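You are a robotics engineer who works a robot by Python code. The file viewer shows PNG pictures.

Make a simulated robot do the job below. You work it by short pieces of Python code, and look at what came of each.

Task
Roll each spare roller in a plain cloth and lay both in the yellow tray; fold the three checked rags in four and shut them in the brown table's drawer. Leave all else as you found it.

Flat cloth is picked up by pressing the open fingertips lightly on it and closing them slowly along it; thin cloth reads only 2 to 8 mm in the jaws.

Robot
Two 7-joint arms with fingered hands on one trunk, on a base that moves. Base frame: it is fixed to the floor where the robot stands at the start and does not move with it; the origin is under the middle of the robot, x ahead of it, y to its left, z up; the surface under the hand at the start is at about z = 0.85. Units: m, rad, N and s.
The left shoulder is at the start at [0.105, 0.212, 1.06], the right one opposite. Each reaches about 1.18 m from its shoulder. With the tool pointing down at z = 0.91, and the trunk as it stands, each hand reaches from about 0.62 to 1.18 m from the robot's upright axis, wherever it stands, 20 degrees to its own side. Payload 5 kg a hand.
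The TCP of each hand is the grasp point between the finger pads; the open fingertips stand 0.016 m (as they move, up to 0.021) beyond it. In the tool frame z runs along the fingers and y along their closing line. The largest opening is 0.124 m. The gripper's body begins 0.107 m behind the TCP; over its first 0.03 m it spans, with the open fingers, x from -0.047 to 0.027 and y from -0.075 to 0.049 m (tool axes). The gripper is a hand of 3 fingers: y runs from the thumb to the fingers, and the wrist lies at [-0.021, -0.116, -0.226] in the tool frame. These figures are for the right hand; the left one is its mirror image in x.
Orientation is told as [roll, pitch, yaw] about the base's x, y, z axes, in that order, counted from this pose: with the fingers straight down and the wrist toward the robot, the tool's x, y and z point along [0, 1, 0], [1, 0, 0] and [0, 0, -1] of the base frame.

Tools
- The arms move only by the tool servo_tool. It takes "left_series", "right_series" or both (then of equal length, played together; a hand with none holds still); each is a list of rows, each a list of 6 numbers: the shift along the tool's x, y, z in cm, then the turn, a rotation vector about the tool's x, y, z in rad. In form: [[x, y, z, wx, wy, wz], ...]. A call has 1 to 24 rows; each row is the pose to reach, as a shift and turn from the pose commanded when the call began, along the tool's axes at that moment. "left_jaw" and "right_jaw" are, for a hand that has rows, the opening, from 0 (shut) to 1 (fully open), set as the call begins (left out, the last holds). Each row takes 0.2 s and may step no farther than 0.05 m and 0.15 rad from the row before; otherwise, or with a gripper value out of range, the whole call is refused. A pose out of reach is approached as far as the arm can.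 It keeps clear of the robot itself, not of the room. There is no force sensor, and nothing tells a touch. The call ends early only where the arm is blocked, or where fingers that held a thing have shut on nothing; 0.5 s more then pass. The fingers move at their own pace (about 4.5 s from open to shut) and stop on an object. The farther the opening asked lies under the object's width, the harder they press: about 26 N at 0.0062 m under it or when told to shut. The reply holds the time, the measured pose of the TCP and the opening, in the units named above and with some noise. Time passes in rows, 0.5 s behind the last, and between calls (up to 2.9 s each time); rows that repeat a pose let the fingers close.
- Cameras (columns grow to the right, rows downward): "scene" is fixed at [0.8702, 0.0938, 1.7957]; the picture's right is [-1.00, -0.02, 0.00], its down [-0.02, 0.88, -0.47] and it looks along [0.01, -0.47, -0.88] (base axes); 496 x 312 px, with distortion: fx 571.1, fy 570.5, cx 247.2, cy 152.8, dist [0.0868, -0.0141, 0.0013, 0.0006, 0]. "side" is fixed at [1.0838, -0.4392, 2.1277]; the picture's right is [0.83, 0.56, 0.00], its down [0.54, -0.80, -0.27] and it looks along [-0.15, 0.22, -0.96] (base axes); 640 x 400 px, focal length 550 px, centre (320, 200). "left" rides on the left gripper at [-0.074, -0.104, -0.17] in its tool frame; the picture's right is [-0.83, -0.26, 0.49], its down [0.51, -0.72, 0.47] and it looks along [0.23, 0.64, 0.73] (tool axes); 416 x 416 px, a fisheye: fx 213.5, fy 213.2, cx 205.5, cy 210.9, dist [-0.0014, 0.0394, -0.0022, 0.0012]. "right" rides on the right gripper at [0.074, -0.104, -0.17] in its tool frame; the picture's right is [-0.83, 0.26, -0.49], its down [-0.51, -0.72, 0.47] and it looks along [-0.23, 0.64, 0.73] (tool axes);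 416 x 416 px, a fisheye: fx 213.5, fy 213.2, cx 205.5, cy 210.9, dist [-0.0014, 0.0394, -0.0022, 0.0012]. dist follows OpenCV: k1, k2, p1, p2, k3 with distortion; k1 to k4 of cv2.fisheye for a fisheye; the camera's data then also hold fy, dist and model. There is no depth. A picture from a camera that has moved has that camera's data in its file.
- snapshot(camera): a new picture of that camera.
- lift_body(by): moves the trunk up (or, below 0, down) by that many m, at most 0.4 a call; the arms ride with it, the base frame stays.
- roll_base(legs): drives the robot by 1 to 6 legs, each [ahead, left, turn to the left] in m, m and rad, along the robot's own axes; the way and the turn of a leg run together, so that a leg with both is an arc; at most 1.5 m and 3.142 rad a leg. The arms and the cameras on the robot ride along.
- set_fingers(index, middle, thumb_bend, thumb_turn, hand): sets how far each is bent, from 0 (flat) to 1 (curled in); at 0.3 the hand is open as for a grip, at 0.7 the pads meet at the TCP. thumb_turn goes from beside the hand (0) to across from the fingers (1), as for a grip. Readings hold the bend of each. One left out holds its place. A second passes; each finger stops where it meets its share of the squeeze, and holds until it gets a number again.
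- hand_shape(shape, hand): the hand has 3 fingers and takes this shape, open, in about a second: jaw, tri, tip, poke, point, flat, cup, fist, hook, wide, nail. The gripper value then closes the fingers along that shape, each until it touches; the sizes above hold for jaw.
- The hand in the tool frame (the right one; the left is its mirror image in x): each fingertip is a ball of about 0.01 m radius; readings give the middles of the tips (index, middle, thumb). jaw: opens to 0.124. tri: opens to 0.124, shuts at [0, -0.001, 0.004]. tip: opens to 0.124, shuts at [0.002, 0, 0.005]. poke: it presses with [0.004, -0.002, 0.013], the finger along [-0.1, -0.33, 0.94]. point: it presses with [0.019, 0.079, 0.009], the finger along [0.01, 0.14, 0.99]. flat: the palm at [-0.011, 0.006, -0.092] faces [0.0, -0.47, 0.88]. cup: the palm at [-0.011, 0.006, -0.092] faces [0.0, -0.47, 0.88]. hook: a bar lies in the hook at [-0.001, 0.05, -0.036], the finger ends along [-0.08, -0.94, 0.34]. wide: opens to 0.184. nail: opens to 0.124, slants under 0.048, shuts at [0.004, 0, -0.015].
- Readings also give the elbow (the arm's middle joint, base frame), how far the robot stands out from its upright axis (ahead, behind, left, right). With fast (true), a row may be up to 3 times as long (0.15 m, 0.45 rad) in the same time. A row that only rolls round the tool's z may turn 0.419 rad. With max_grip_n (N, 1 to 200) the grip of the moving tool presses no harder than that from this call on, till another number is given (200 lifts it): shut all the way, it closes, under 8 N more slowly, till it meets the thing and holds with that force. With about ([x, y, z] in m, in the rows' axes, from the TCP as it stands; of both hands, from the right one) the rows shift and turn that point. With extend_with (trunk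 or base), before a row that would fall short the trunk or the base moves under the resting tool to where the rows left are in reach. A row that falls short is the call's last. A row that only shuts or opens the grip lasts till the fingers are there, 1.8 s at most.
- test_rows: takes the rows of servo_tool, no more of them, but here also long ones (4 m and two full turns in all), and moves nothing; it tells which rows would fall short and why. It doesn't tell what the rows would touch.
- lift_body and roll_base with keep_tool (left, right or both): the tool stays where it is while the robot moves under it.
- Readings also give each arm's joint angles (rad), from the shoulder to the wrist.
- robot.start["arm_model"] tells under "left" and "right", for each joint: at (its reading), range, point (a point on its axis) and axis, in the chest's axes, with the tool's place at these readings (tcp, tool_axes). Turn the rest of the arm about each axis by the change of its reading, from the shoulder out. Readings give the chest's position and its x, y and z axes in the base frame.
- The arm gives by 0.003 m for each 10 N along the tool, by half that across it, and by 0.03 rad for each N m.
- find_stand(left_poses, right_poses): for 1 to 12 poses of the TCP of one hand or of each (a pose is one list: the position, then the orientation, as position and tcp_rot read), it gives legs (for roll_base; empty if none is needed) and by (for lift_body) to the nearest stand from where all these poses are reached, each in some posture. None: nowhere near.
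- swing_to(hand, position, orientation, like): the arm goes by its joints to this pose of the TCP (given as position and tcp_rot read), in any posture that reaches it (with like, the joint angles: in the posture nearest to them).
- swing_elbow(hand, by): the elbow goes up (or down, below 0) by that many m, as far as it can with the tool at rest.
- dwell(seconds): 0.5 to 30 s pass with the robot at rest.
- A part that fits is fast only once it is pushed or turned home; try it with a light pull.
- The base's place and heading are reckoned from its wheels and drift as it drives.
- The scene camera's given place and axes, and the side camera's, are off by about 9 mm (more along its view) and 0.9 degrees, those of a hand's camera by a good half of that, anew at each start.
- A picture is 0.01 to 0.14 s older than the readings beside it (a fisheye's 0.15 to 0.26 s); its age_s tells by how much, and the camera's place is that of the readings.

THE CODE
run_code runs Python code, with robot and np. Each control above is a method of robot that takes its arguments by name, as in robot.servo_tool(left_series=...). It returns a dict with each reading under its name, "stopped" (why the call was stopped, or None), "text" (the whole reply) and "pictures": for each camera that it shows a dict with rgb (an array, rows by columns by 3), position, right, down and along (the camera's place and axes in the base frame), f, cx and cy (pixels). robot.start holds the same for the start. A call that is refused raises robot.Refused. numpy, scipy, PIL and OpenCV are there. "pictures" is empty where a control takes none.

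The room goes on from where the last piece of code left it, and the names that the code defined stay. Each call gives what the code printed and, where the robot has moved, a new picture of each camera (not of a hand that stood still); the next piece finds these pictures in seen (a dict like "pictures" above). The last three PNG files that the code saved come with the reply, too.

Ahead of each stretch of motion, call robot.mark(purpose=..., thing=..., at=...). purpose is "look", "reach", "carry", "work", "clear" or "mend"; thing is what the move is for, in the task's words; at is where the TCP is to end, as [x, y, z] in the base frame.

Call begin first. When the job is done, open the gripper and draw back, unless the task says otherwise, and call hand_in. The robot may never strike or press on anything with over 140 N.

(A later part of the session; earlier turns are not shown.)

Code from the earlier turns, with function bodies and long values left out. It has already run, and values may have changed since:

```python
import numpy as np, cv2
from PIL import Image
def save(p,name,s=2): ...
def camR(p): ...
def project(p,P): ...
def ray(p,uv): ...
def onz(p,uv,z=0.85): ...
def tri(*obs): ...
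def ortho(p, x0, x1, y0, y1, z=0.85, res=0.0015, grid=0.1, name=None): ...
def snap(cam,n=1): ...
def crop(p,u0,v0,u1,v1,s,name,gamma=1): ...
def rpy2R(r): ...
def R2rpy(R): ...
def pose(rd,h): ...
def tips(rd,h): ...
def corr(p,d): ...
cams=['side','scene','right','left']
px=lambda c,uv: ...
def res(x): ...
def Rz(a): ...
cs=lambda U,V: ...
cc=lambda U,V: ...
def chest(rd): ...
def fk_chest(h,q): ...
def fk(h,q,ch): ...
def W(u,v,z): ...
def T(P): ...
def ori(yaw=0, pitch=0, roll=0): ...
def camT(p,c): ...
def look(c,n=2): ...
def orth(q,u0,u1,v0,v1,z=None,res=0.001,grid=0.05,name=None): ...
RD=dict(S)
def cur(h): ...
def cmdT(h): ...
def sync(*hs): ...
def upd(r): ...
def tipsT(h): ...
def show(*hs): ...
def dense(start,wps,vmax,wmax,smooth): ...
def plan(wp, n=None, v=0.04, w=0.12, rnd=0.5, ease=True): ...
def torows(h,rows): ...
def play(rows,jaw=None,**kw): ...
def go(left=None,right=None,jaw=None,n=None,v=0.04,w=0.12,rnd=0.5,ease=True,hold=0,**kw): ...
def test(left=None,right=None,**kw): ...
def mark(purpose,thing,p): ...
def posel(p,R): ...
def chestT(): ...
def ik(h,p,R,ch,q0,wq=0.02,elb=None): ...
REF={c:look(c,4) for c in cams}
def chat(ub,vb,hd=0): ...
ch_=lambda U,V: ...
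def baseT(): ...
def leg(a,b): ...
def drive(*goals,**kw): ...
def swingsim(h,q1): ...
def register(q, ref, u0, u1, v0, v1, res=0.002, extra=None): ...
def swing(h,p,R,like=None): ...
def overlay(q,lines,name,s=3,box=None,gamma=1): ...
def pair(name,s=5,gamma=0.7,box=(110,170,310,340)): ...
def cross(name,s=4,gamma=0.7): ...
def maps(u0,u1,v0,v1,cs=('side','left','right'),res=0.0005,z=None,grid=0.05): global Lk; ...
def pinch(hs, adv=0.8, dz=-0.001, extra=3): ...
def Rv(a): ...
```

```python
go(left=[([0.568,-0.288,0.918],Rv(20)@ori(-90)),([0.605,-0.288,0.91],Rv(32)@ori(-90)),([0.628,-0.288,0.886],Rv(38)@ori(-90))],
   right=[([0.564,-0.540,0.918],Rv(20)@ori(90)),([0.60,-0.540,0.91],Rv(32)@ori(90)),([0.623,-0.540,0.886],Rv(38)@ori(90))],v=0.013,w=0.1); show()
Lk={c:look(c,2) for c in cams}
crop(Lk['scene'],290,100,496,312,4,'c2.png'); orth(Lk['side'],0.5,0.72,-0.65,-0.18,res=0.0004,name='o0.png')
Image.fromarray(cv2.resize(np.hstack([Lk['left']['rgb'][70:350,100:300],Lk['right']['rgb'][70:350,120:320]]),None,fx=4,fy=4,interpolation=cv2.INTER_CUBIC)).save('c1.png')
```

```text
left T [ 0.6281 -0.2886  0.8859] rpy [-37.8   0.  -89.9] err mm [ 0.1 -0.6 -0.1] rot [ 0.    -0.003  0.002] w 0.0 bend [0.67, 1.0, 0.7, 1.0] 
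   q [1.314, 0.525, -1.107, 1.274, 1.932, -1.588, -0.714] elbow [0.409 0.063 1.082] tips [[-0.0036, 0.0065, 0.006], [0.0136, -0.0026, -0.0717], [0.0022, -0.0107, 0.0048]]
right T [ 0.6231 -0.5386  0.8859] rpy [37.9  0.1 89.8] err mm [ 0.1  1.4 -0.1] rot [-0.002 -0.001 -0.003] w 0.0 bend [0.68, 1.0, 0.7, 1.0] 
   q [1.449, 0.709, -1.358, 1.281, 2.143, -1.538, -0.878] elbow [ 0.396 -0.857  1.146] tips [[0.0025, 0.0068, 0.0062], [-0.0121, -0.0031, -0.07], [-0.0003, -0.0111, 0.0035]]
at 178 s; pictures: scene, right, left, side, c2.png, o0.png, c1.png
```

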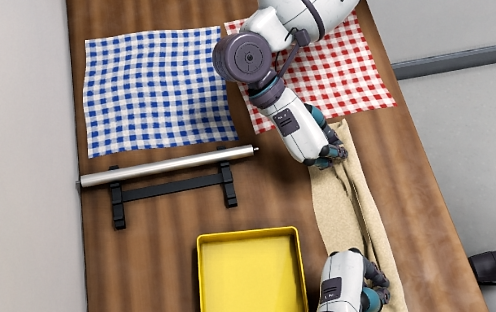

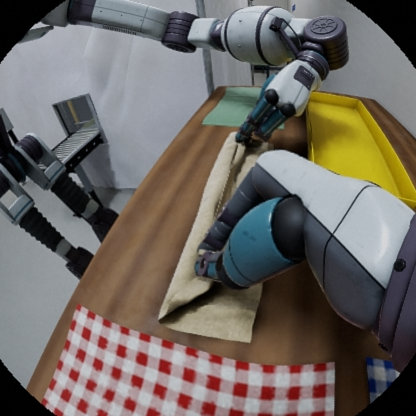

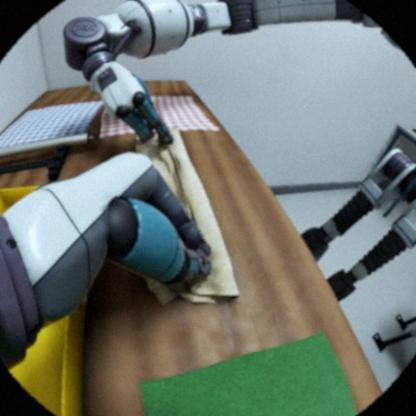

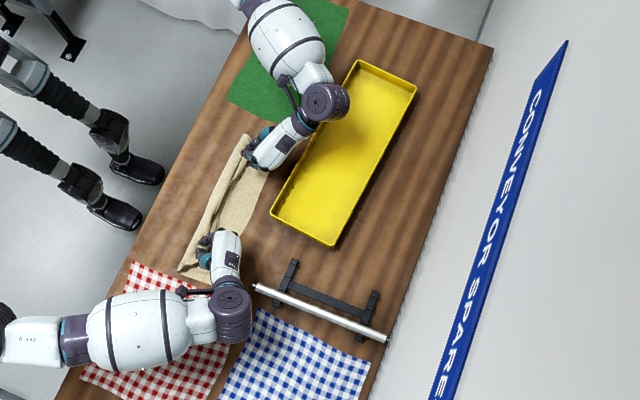

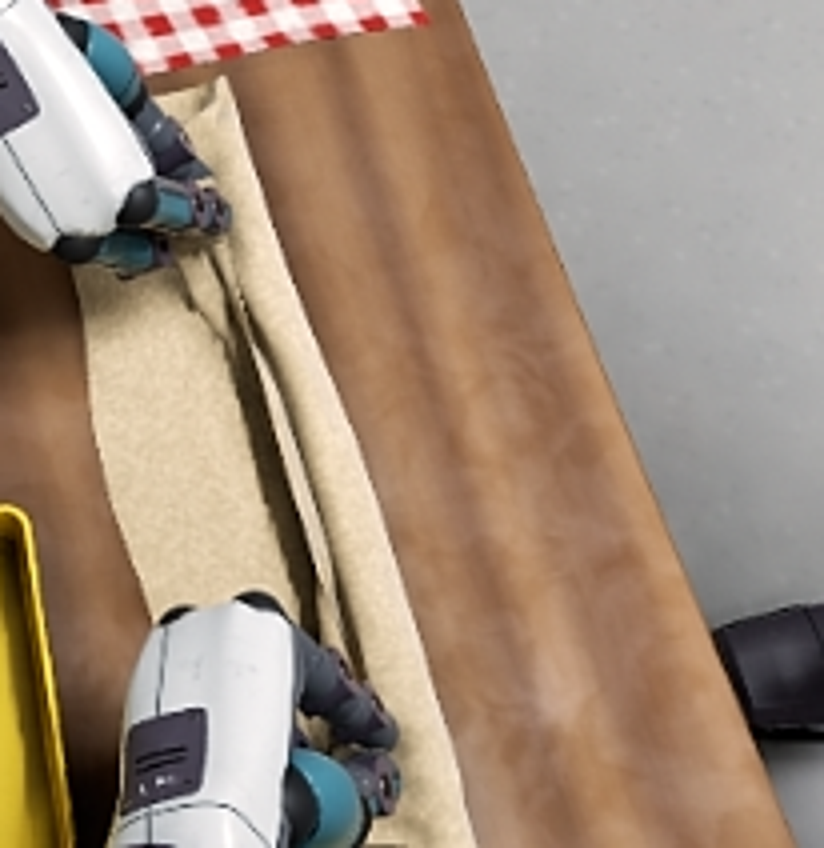

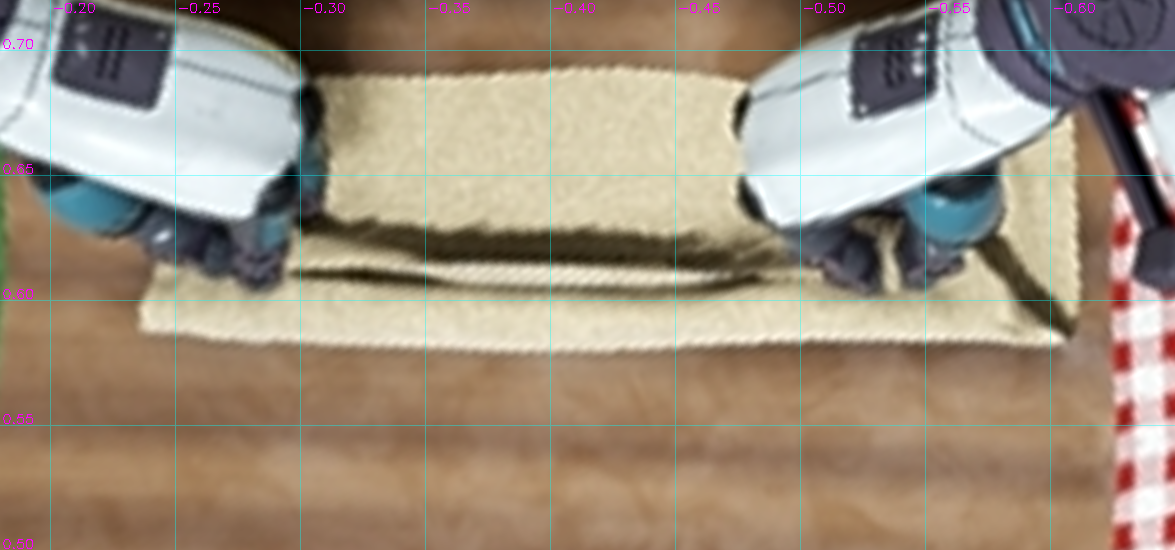

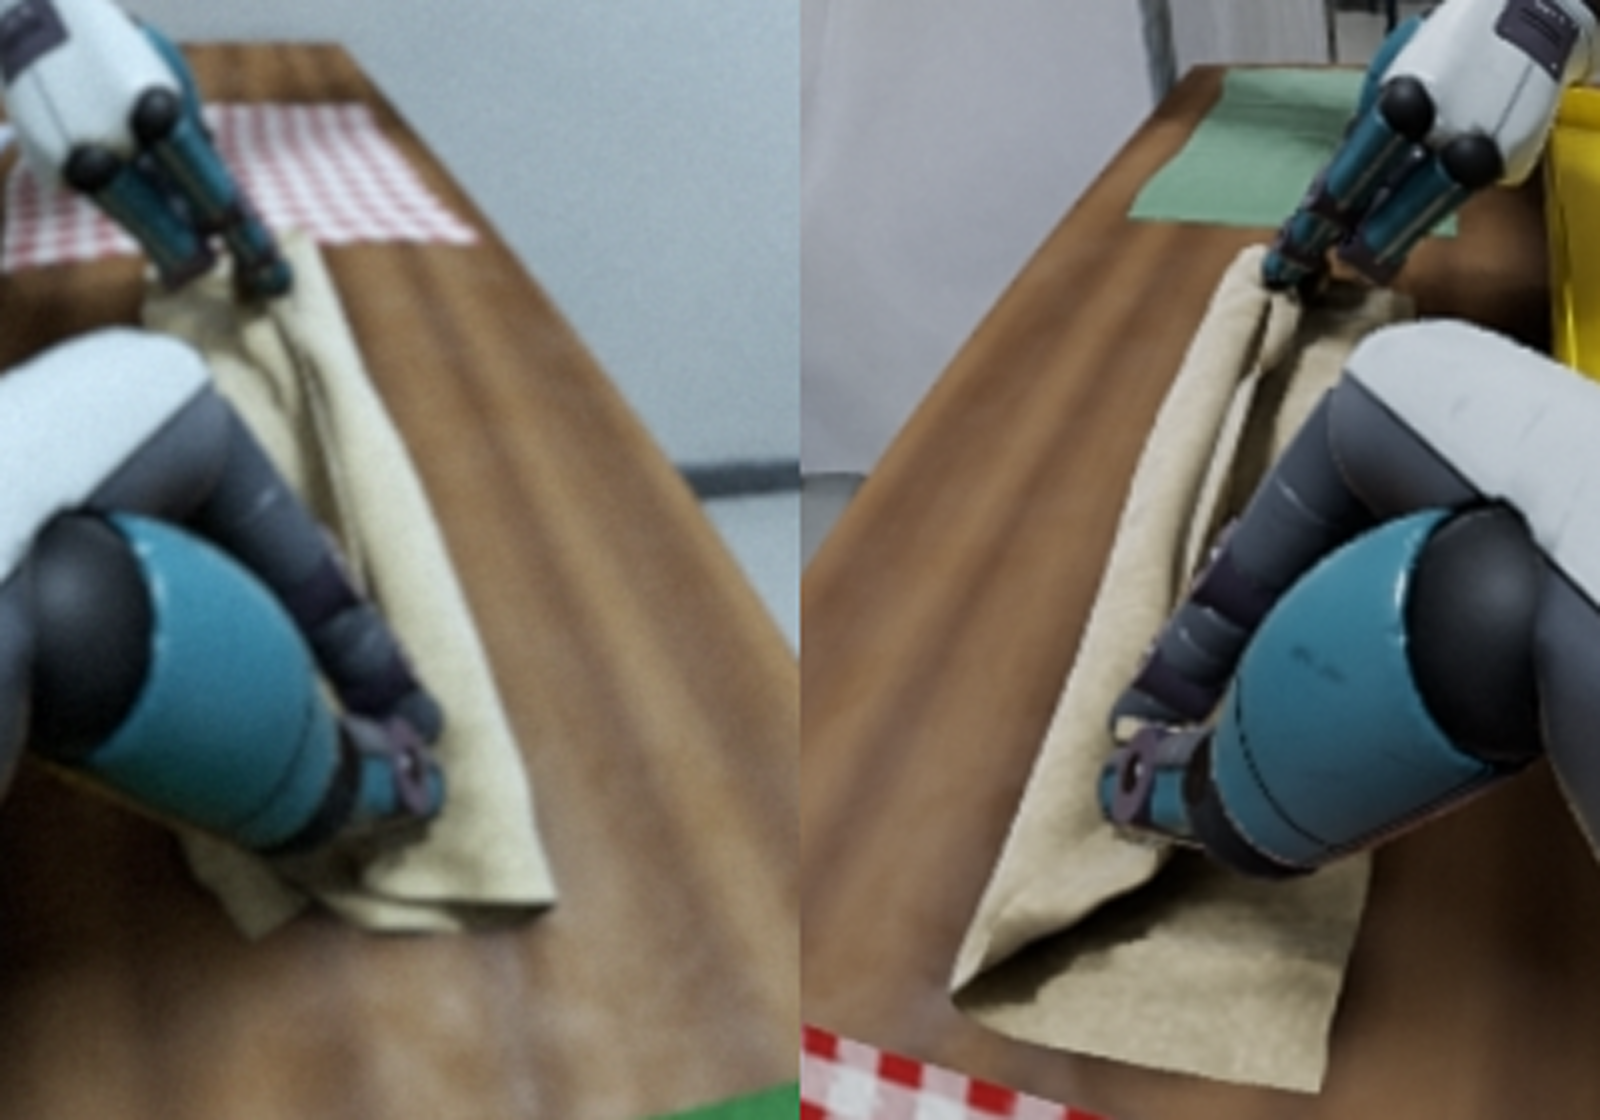

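```python
import inspect
show('left','right')
maps(0.45,0.80,-0.70,-0.15)
```

```text
left T [ 0.6281 -0.2886  0.8859] rpy [-37.8   0.  -89.9] err mm [ 0.1 -0.6 -0.1] rot [ 0.    -0.003  0.002] w 0.0 bend [0.67, 1.0, 0.7, 1.0] 
   q [1.314, 0.525, -1.107, 1.274, 1.932, -1.588, -0.714] elbow [0.409 0.063 1.082] tips [[-0.0036, 0.0065, 0.006], [0.0136, -0.0026, -0.0717], [0.0022, -0.0107, 0.0048]]
right T [ 0.6231 -0.5386  0.8859] rpy [37.9  0.1 89.8] err mm [ 0.1  1.4 -0.1] rot [-0.002 -0.001 -0.003] w 0.0 bend [0.68, 1.0, 0.7, 1.0] 
   q [1.449, 0.709, -1.358, 1.281, 2.143, -1.538, -0.878] elbow [ 0.396 -0.857  1.146] tips [[0.0025, 0.0068, 0.0062], [-0.0121, -0.0031, -0.07], [-0.0003, -0.0111, 0.0035]]
at 179 s; pictures: o0.png, o1.png, o2.png
```

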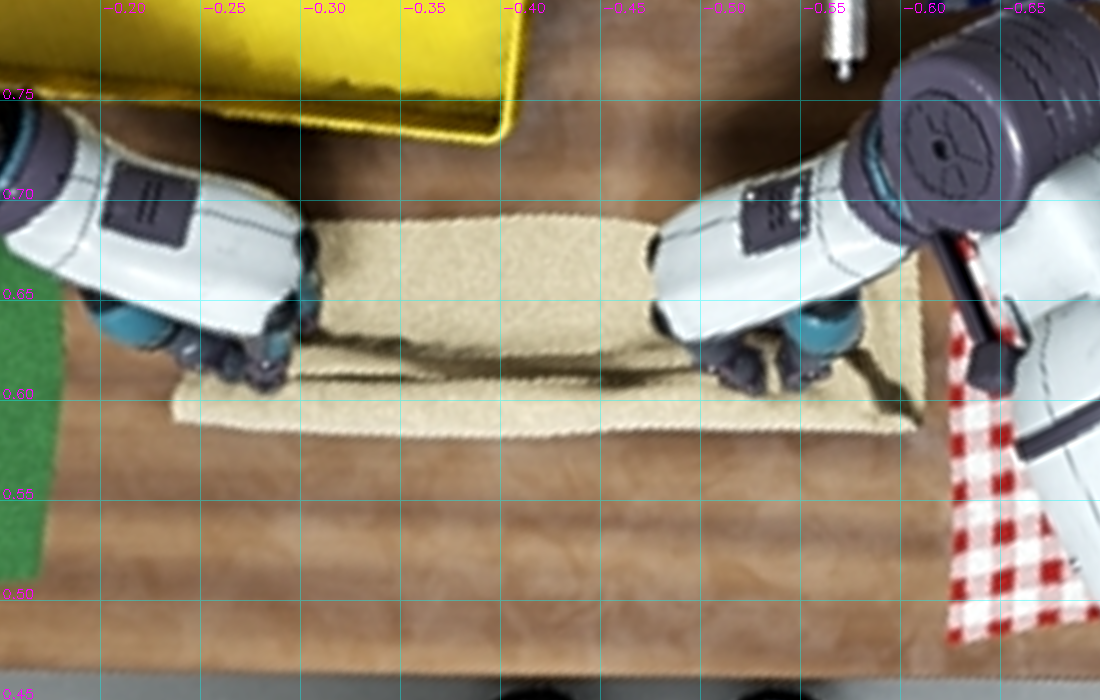

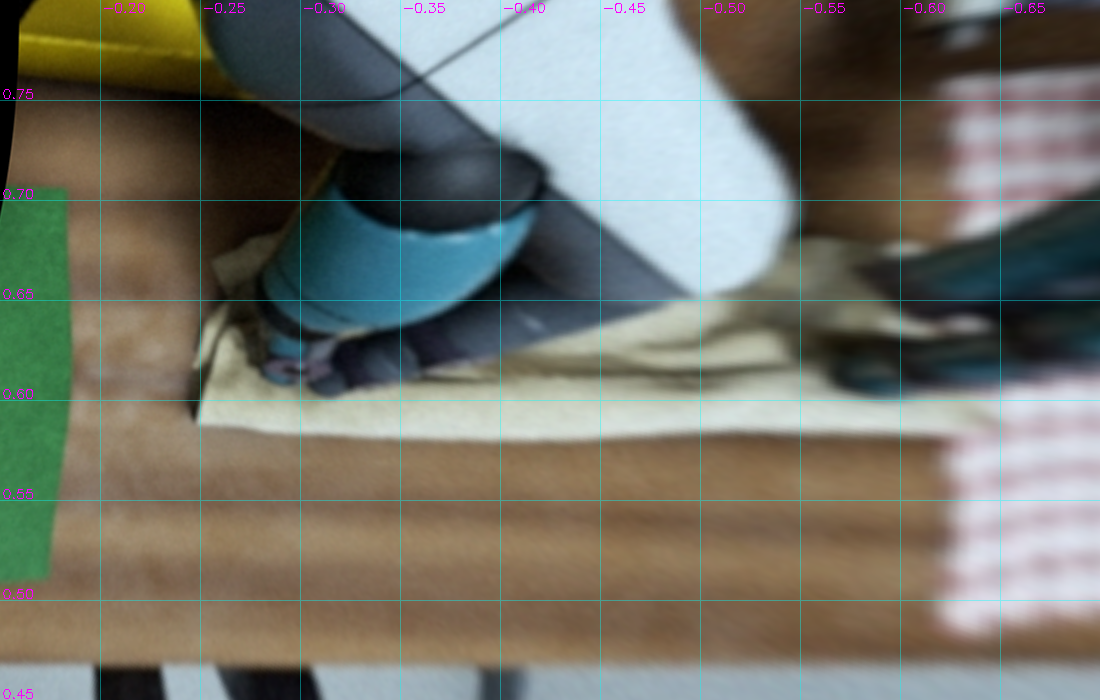

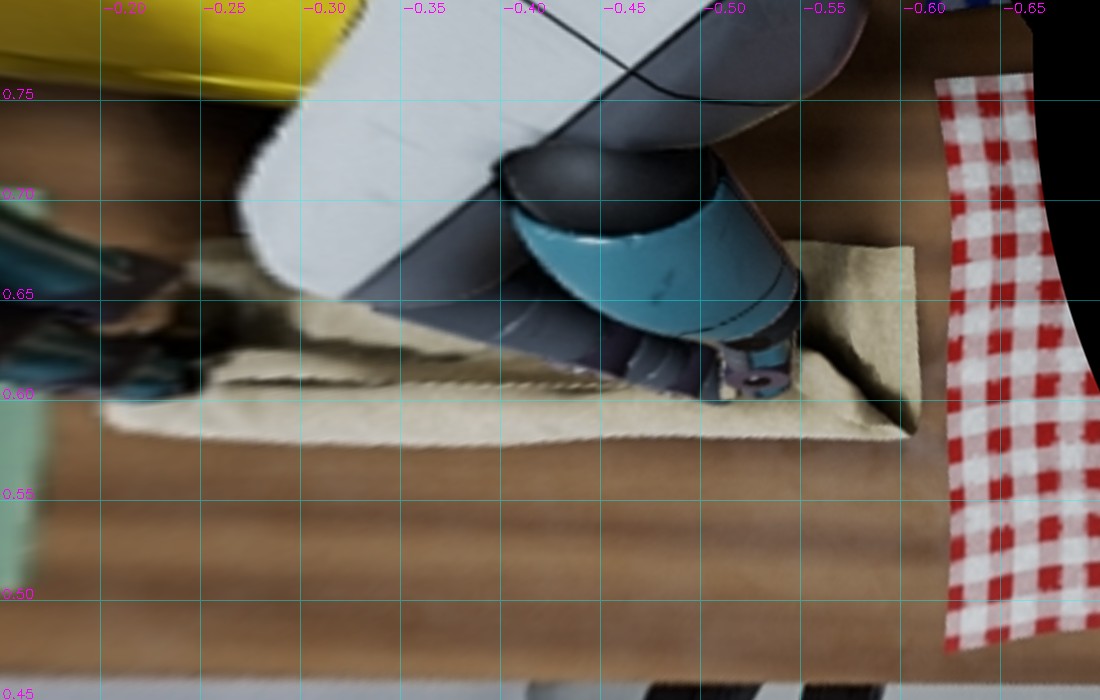

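```python
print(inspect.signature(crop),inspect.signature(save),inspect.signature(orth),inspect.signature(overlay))
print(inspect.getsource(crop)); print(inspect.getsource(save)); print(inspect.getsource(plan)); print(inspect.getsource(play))
from PIL import Image
q=Lk['scene']; 
Image.fromarray(q['rgb']).resize((496*3,312*3),Image.LANCZOS).save('a.png')
q=Lk['side']; 
Image.fromarray(q['rgb']).resize((640*2,400*2),Image.LANCZOS).save('b.png')
print(tipsT('left'),tipsT('right'))
```

```text
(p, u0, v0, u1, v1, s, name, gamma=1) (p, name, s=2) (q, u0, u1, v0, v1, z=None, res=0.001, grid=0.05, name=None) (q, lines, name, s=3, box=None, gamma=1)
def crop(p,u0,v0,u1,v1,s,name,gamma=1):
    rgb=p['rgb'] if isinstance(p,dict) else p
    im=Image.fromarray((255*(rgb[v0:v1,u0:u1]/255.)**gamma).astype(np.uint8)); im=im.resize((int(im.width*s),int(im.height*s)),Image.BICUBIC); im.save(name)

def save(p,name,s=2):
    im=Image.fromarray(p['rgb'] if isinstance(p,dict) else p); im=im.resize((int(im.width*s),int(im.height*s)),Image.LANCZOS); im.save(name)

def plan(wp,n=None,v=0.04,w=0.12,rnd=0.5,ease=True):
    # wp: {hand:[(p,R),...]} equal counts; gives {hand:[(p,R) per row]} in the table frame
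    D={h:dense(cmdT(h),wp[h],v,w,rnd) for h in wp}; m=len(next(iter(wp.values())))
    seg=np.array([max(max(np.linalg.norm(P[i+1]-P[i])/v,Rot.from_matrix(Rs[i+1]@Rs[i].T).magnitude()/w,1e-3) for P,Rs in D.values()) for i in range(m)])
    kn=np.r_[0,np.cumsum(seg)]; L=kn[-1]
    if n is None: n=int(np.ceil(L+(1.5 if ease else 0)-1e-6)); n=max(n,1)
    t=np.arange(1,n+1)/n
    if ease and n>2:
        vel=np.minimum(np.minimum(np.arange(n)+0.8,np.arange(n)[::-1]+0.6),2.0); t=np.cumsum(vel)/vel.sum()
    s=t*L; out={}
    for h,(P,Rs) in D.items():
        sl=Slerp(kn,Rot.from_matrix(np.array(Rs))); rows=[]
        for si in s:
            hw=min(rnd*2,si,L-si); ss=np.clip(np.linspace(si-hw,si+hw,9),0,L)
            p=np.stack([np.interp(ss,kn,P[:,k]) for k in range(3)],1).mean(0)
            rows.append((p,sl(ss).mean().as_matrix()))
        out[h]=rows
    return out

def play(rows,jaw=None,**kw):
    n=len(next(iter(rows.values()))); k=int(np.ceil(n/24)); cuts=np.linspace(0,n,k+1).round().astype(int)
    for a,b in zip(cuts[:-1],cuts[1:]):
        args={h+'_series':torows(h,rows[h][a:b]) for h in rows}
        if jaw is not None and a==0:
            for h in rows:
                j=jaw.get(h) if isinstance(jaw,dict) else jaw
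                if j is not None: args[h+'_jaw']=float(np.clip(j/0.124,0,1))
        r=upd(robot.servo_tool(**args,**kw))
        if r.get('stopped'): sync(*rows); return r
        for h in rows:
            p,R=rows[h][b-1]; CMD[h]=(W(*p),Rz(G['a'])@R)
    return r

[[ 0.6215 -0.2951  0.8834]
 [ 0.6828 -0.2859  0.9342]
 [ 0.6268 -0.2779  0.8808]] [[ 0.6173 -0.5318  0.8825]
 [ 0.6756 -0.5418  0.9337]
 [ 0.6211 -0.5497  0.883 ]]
at 179 s; pictures: a.png, b.png
```

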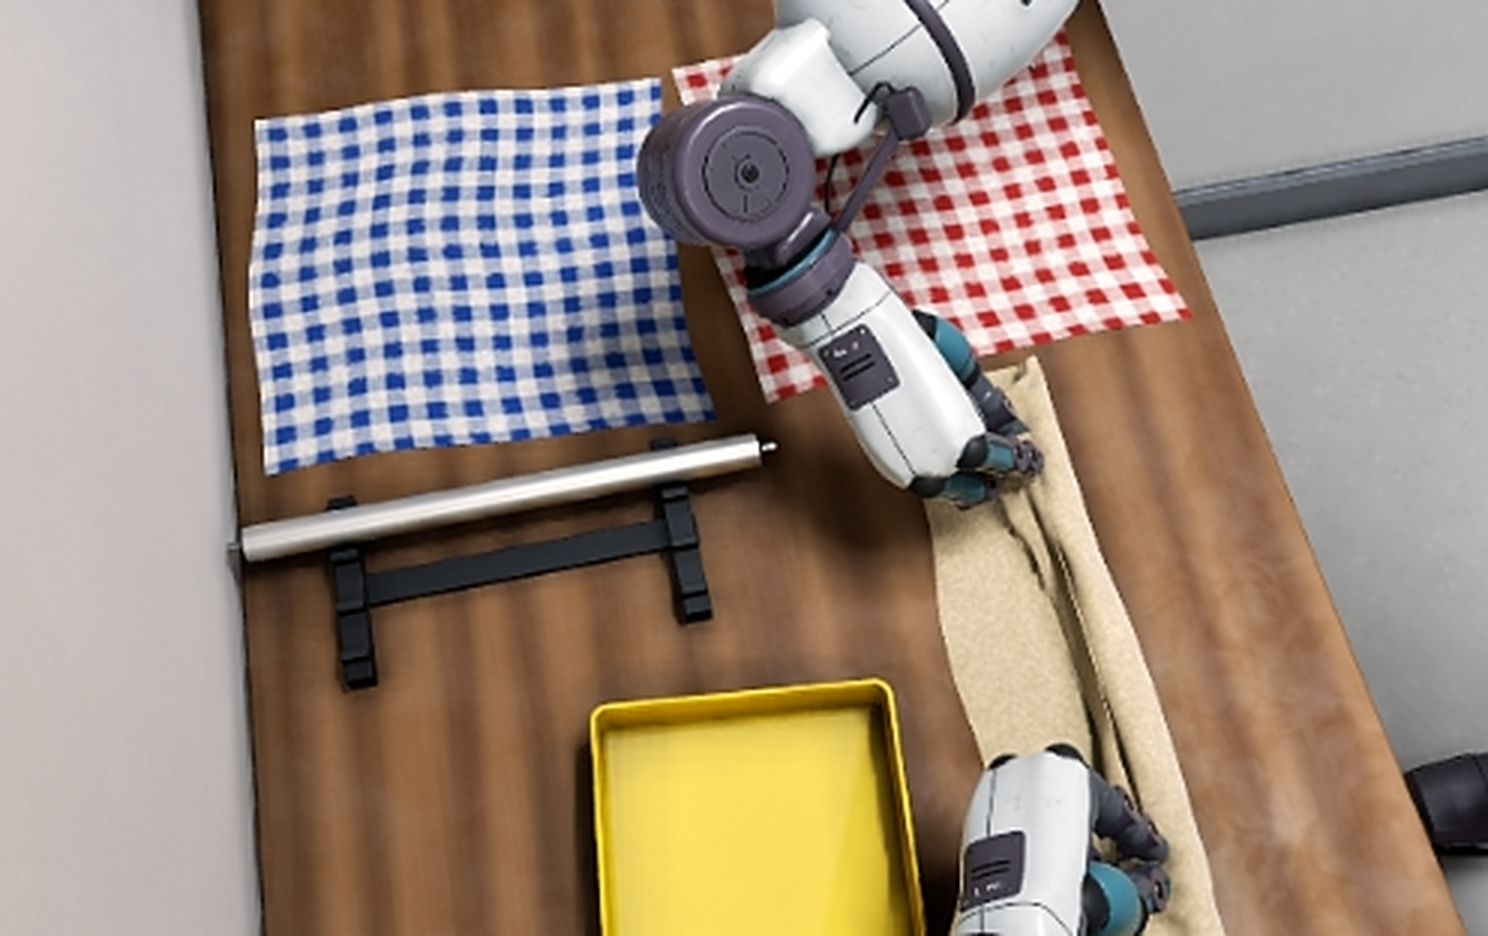

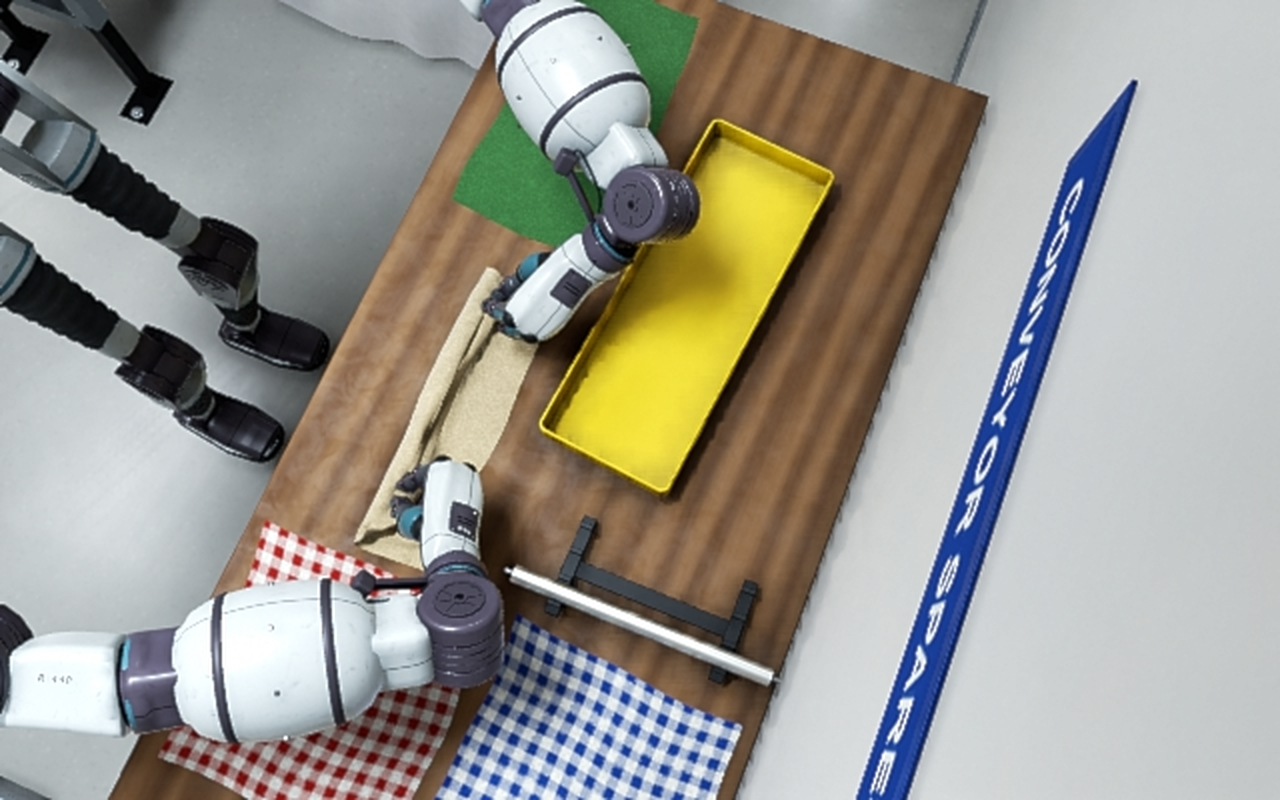

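```python
RL=Rv(38)@ori(-90); RR=Rv(38)@ori(90)
mark('work','beige cloth',(0.643,-0.415,0.876))
go(left=[((0.645,-0.288,0.877),RL)],right=[((0.640,-0.540,0.876),RR)],n=3)
mark('clear','beige cloth',(0.665,-0.415,0.93))
go(left=[((0.646,-0.288,0.877),RL)],right=[((0.641,-0.540,0.876),RR)],n=3,jaw=0.022)
go(left=[((0.672,-0.288,0.925),Rv(25)@ori(-85))],right=[((0.667,-0.540,0.925),Rv(25)@ori(85))],n=4)
show()
maps(0.45,0.80,-0.70,-0.15)
```

```text
left T [ 0.6719 -0.2884  0.9245] rpy [-25.    1.8 -85.6] err mm [-0.1 -0.4 -0.5] rot [-0.006  0.001 -0.002] w 0.0221 bend [0.62, 0.93, 0.63, 1.0] 
   q [1.382, 0.572, -1.1, 1.379, 1.822, -1.463, -0.675] elbow [0.415 0.084 1.112] tips [[-0.0021, 0.0196, 0.0055], [0.0133, -0.0039, -0.057], [0.0, -0.0222, 0.0032]]
right T [ 0.6674 -0.5392  0.9238] rpy [25.1  2.3 85.6] err mm [ 0.4  0.8 -1.2] rot [-0.003  0.003  0.003] w 0.0207 bend [0.62, 0.93, 0.64, 1.0] 
   q [1.531, 0.763, -1.356, 1.384, 2.04, -1.391, -0.838] elbow [ 0.394 -0.877  1.18 ] tips [[0.0024, 0.0215, 0.0054], [-0.0132, -0.0042, -0.0573], [0.0001, -0.0224, 0.0047]]
at 184 s; pictures: scene, right, left, side, o0.png, o1.png, o2.png
```

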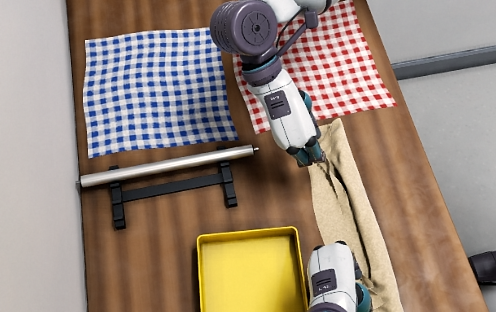

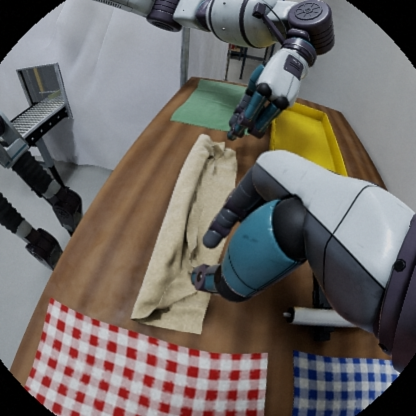

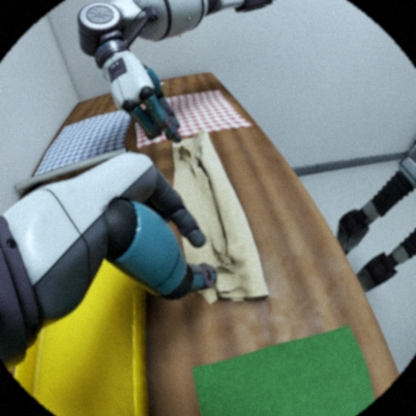

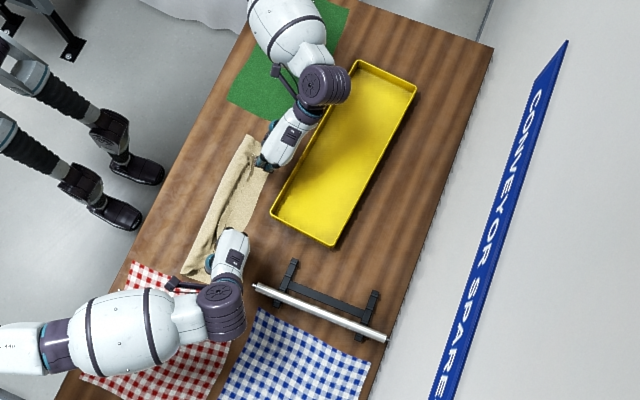

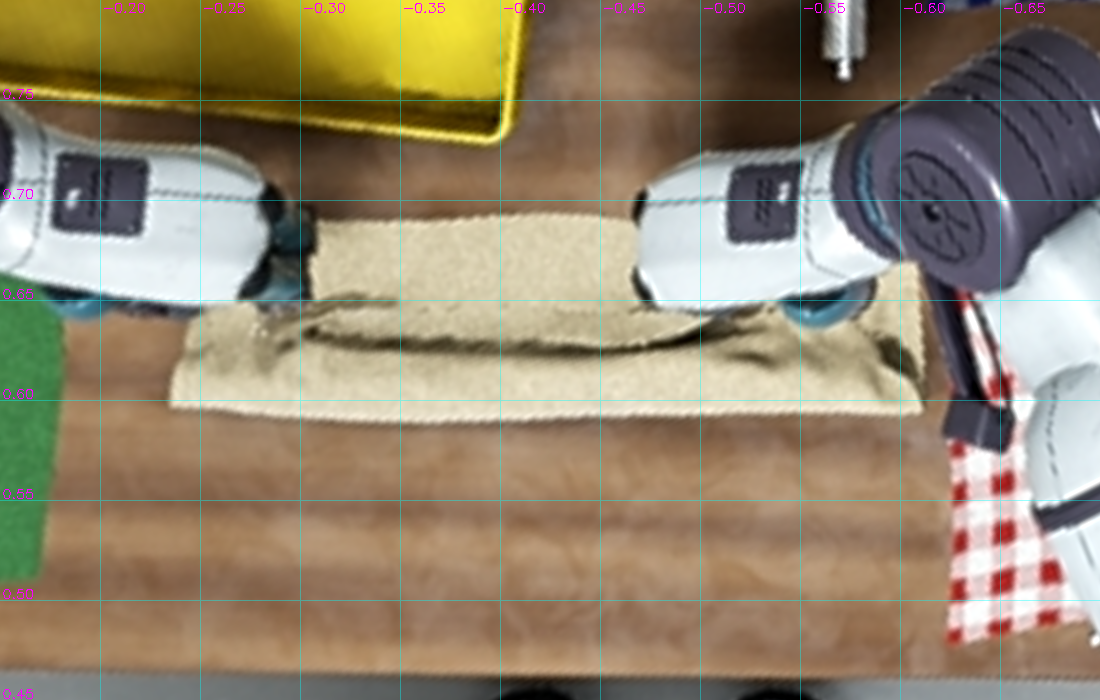

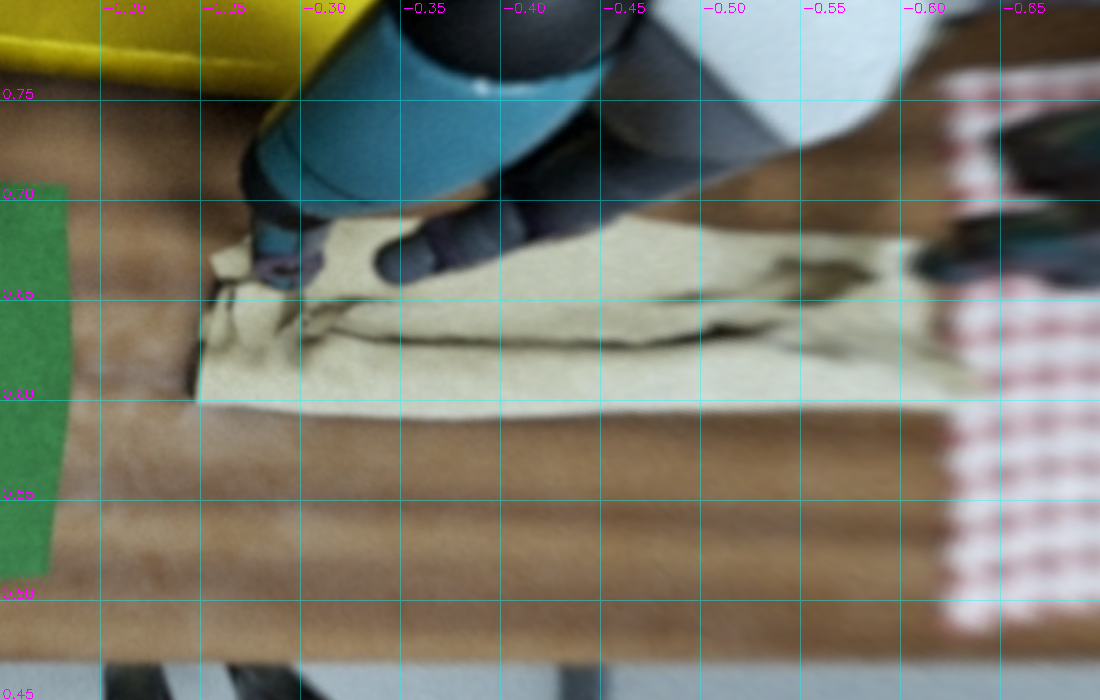

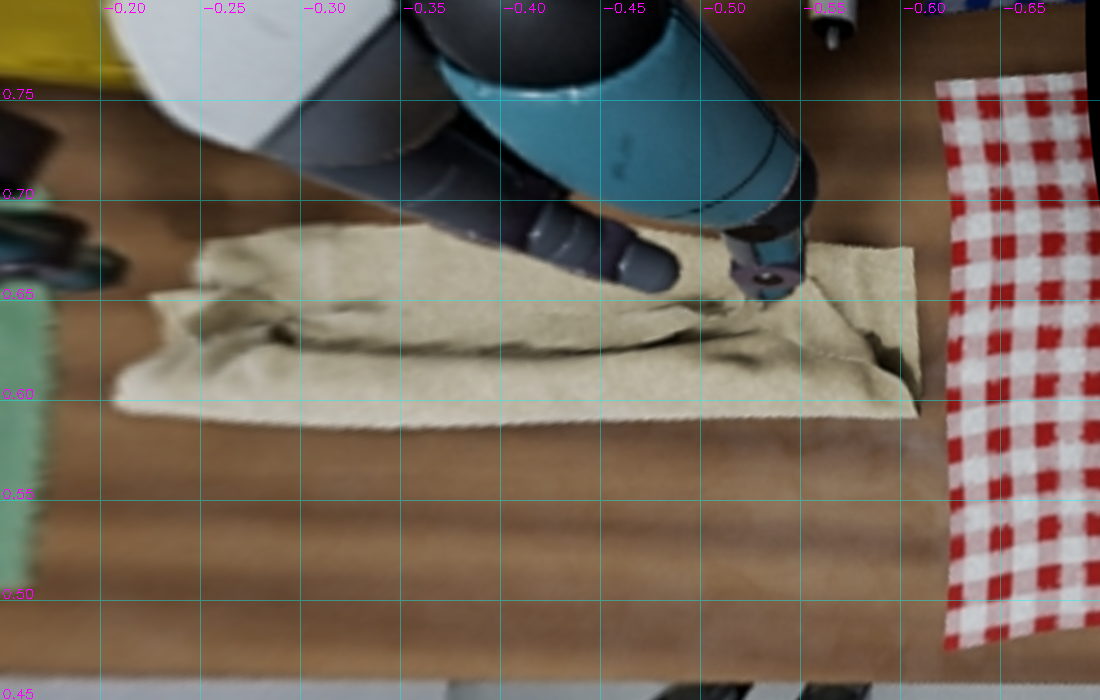

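```python
orth(REF['side'] if isinstance(REF,dict) else REF,0.65,1.0,-0.75,-0.25,z=0.865,res=0.0005,name='o0.png')
for h,v,y in(('left',-0.33,-10),('right',-0.51,10)):
    for u,z in((0.52,0.93),(0.50,0.80),(0.48,0.80),(0.6,0.80),(0.69,0.80)):
        print(h,u,z,ik(h,np.array([u,v,z]),ori(y,22),chestT(),np.array(RD[h+'_joint angles'])))
r=test(left=[((0.52,-0.32,0.93),ori(-10,22)),((0.48,-0.32,0.80),ori(-10,22))],right=[((0.52,-0.52,0.93),ori(10,22)),((0.48,-0.52,0.80),ori(10,22))])
```

```text
left 0.52 0.93 (array([ 0.3258,  0.3112, -0.5638,  2.4486, -0.2128, -1.3367,  0.4864]), np.float64(3.3502538898967473e-06), array([[ 0.0466, -0.2338,  1.3116],
       [ 0.0464, -0.15  ,  1.3116],
       [ 0.0437, -0.106 ,  1.175 ],
       [ 0.0678, -0.0217,  0.8498],
       [ 0.1688, -0.1077,  0.9103],
       [ 0.3348, -0.2756,  1.0957],
       [ 0.3813, -0.2838,  1.0673]]))
left 0.5 0.8 (array([-0.1027, -0.2683, -0.1766,  2.268 , -0.075 , -0.8352, -0.2864]), np.float64(3.0539879282141085e-06), array([[ 0.0466, -0.2338,  1.3116],
       [ 0.0464, -0.15  ,  1.3116],
       [-0.0133, -0.1881,  1.1868],
       [-0.1201, -0.2833,  0.8818],
       [ 0.0255, -0.2884,  0.8864],
       [ 0.3148, -0.2756,  0.9657],
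       [ 0.3613, -0.2838,  0.9373]]))
left 0.48 0.8 (array([-0.162 , -0.3137, -0.1646,  2.2967, -0.0451, -0.8121, -0.363 ]), np.float64(3.0931199994344156e-06), array([[ 0.0466, -0.2338,  1.3116],
       [ 0.0464, -0.15  ,  1.3116],
       [-0.0197, -0.1944,  1.1922],
       [-0.1421, -0.3037,  0.898 ],
       [ 0.0037, -0.3028,  0.8974],
       [ 0.2948, -0.2756,  0.9657],
       [ 0.3413, -0.2838,  0.9373]]))
left 0.6 0.8 (array([ 0.1838, -0.0297, -0.2749,  2.1009, -0.1432, -0.925 ,  0.0712]), np.float64(2.8186787333731735e-06), array([[ 0.0466, -0.2338,  1.3116],
       [ 0.0464, -0.15  ,  1.3116],
       [ 0.0235, -0.1542,  1.17  ],
       [ 0.0041, -0.174 ,  0.8343],
       [ 0.144 , -0.2105,  0.8537],
       [ 0.4148, -0.2756,  0.9657],
       [ 0.4613, -0.2838,  0.9373]]))
left 0.69 0.8 (array([ 0.4149,  0.1053, -0.3658,  1.9183, -0.1138, -0.9406,  0.268 ]), np.float64(2.572218533876686e-06), array([[ 0.0466, -0.2338,  1.3116],
       [ 0.0464, -0.15  ,  1.3116],
       [ 0.0564, -0.1348,  1.1692],
       [ 0.1133, -0.1123,  0.838 ],
       [ 0.248 , -0.165 ,  0.8563],
       [ 0.5048, -0.2756,  0.9657],
       [ 0.5513, -0.2838,  0.9373]]))
right 0.52 0.93 (array([ 0.1299,  0.1795, -0.1063,  2.5013,  0.1081, -1.2303,  0.0793]), np.float64(3.165472711179929e-06), array([[ 0.0472, -0.4897,  1.3115],
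       [ 0.0474, -0.5734,  1.3115],
       [ 0.0174, -0.5991,  1.1735],
       [-0.0179, -0.6551,  0.8433],
       [ 0.1108, -0.6266,  0.9056],
       [ 0.3347, -0.5643,  1.0957],
       [ 0.3811, -0.5561,  1.0674]]))
right 0.5 0.8 (array([-0.0754, -0.1246,  0.0452,  2.3136,  0.224 , -0.9012, -0.3611]), np.float64(2.7683030828600897e-06), array([[ 0.0472, -0.4897,  1.3115],
       [ 0.0474, -0.5734,  1.3115],
       [-0.0107, -0.5557,  1.1815],
       [-0.1136, -0.5159,  0.8633],
       [ 0.0312, -0.5299,  0.873 ],
       [ 0.3147, -0.5643,  0.9657],
       [ 0.3611, -0.5561,  0.9374]]))
right 0.48 0.8 (array([-0.1231, -0.1576,  0.0601,  2.343 ,  0.2488, -0.8908, -0.4125]), np.float64(2.7839732276943285e-06), array([[ 0.0472, -0.4897,  1.3115],
       [ 0.0474, -0.5734,  1.3115],
       [-0.0165, -0.5511,  1.185 ],
       [-0.1339, -0.5008,  0.8733],
       [ 0.0105, -0.5194,  0.8797],
       [ 0.2947, -0.5643,  0.9657],
       [ 0.3411, -0.5561,  0.9374]]))
right 0.6 0.8 (array([ 0.1546,  0.0517, -0.0517,  2.1432,  0.1461, -0.9252, -0.1108]), np.float64(2.6983631787564647e-06), array([[ 0.0472, -0.4897,  1.3115],
       [ 0.0474, -0.5734,  1.3115],
       [ 0.0204, -0.5809,  1.1708],
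       [-0.0076, -0.5963,  0.8355],
       [ 0.1367, -0.5865,  0.8545],
       [ 0.4147, -0.5643,  0.9657],
       [ 0.4611, -0.5561,  0.9374]]))
right 0.69 0.8 (array([ 0.3608,  0.1991, -0.17  ,  1.9588,  0.1315, -0.9065,  0.0887]), np.float64(2.647165514977653e-06), array([[ 0.0472, -0.4897,  1.3115],
       [ 0.0474, -0.5734,  1.3115],
       [ 0.0498, -0.6018,  1.1708],
       [ 0.0906, -0.6619,  0.842 ],
       [ 0.2326, -0.6336,  0.8593],
       [ 0.5047, -0.5643,  0.9657],
       [ 0.5511, -0.5561,  0.9374]]))
18 rows: every row is in reach
left fingertips at the last pose, as now bent (base frame): [[0.558, -0.214, 0.803], [0.512, -0.2, 0.852], [0.518, -0.213, 0.788]]
right fingertips at the last pose, as now bent (base frame): [[0.598, -0.396, 0.803], [0.56, -0.427, 0.851], [0.561, -0.413, 0.788]]
at 184 s; pictures: scene, side, o0.png
```

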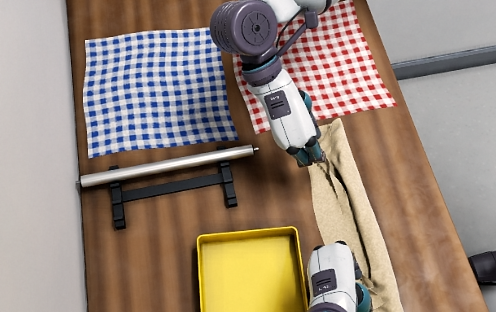

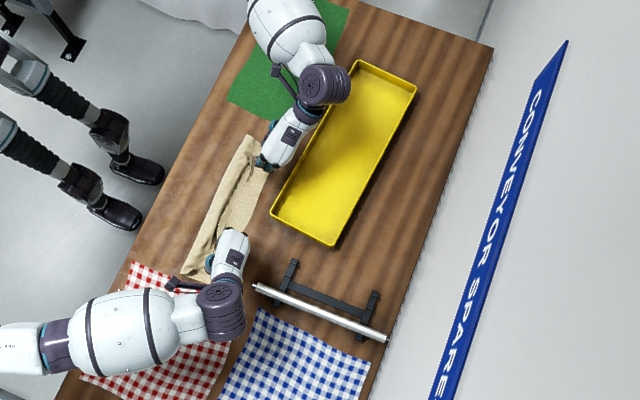

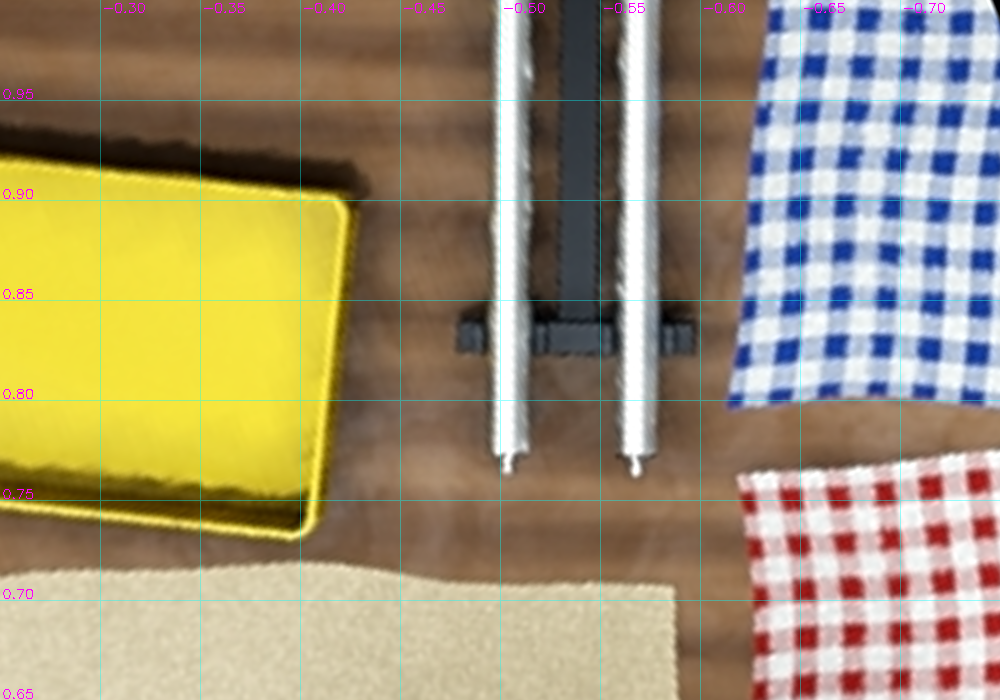

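```python
mark('reach','roller in beige cloth',(0.51,-0.41,0.85))
go(left=[((0.60,-0.30,0.945),ori(-50,12)),((0.54,-0.32,0.915),ori(-10,22))],right=[((0.60,-0.525,0.945),ori(50,12)),((0.54,-0.505,0.915),ori(10,22))],jaw=0.09,w=0.14)
upd(robot.hand_shape(shape='flat',hand='left')); upd(robot.hand_shape(shape='flat',hand='right'))
show(); print(tipsT('left'),tipsT('right'))
maps(0.45,0.80,-0.70,-0.15,z=0.865,cs=('side','scene'))
```

```text
left T [ 0.5398 -0.3204  0.9151] rpy [ -0.1 -22.   -9.9] err mm [-0.2 -0.4  0.1] rot [-0.002  0.     0.001] w 0.0 bend [0.0, 0.0, 0.71, 0.0] 
   q [0.716, 0.689, -0.972, 2.398, -0.15, -1.372, 1.025] elbow [0.205 0.133 0.958] tips [[-0.0157, 0.1195, -0.0293], [0.0152, 0.1304, -0.0243], [-0.0521, 0.0694, -0.0578]]
right T [ 0.5403 -0.5044  0.9154] rpy [  0.1 -21.9  10. ] err mm [0.3 0.6 0.4] rot [0.001 0.002 0.001] w 0.119 bend [0.03, 0.05, 0.33, 0.14] 
   q [0.909, 1.059, -1.168, 2.44, -0.072, -1.182, 1.304] elbow [ 0.201 -0.974  1.098] tips [[0.0146, 0.1158, -0.027], [-0.0142, 0.1232, -0.0157], [0.0575, 0.0666, -0.0575]]
[[ 0.6354 -0.3529  0.9871]
 [ 0.6526 -0.3245  0.9865]
 [ 0.5729 -0.3789  0.9948]] [[ 0.6336 -0.4732  0.9836]
 [ 0.6496 -0.4996  0.9759]
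 [ 0.57   -0.4409  0.9937]]
at 189 s; pictures: scene, right, left, side, o0.png, o1.png
```

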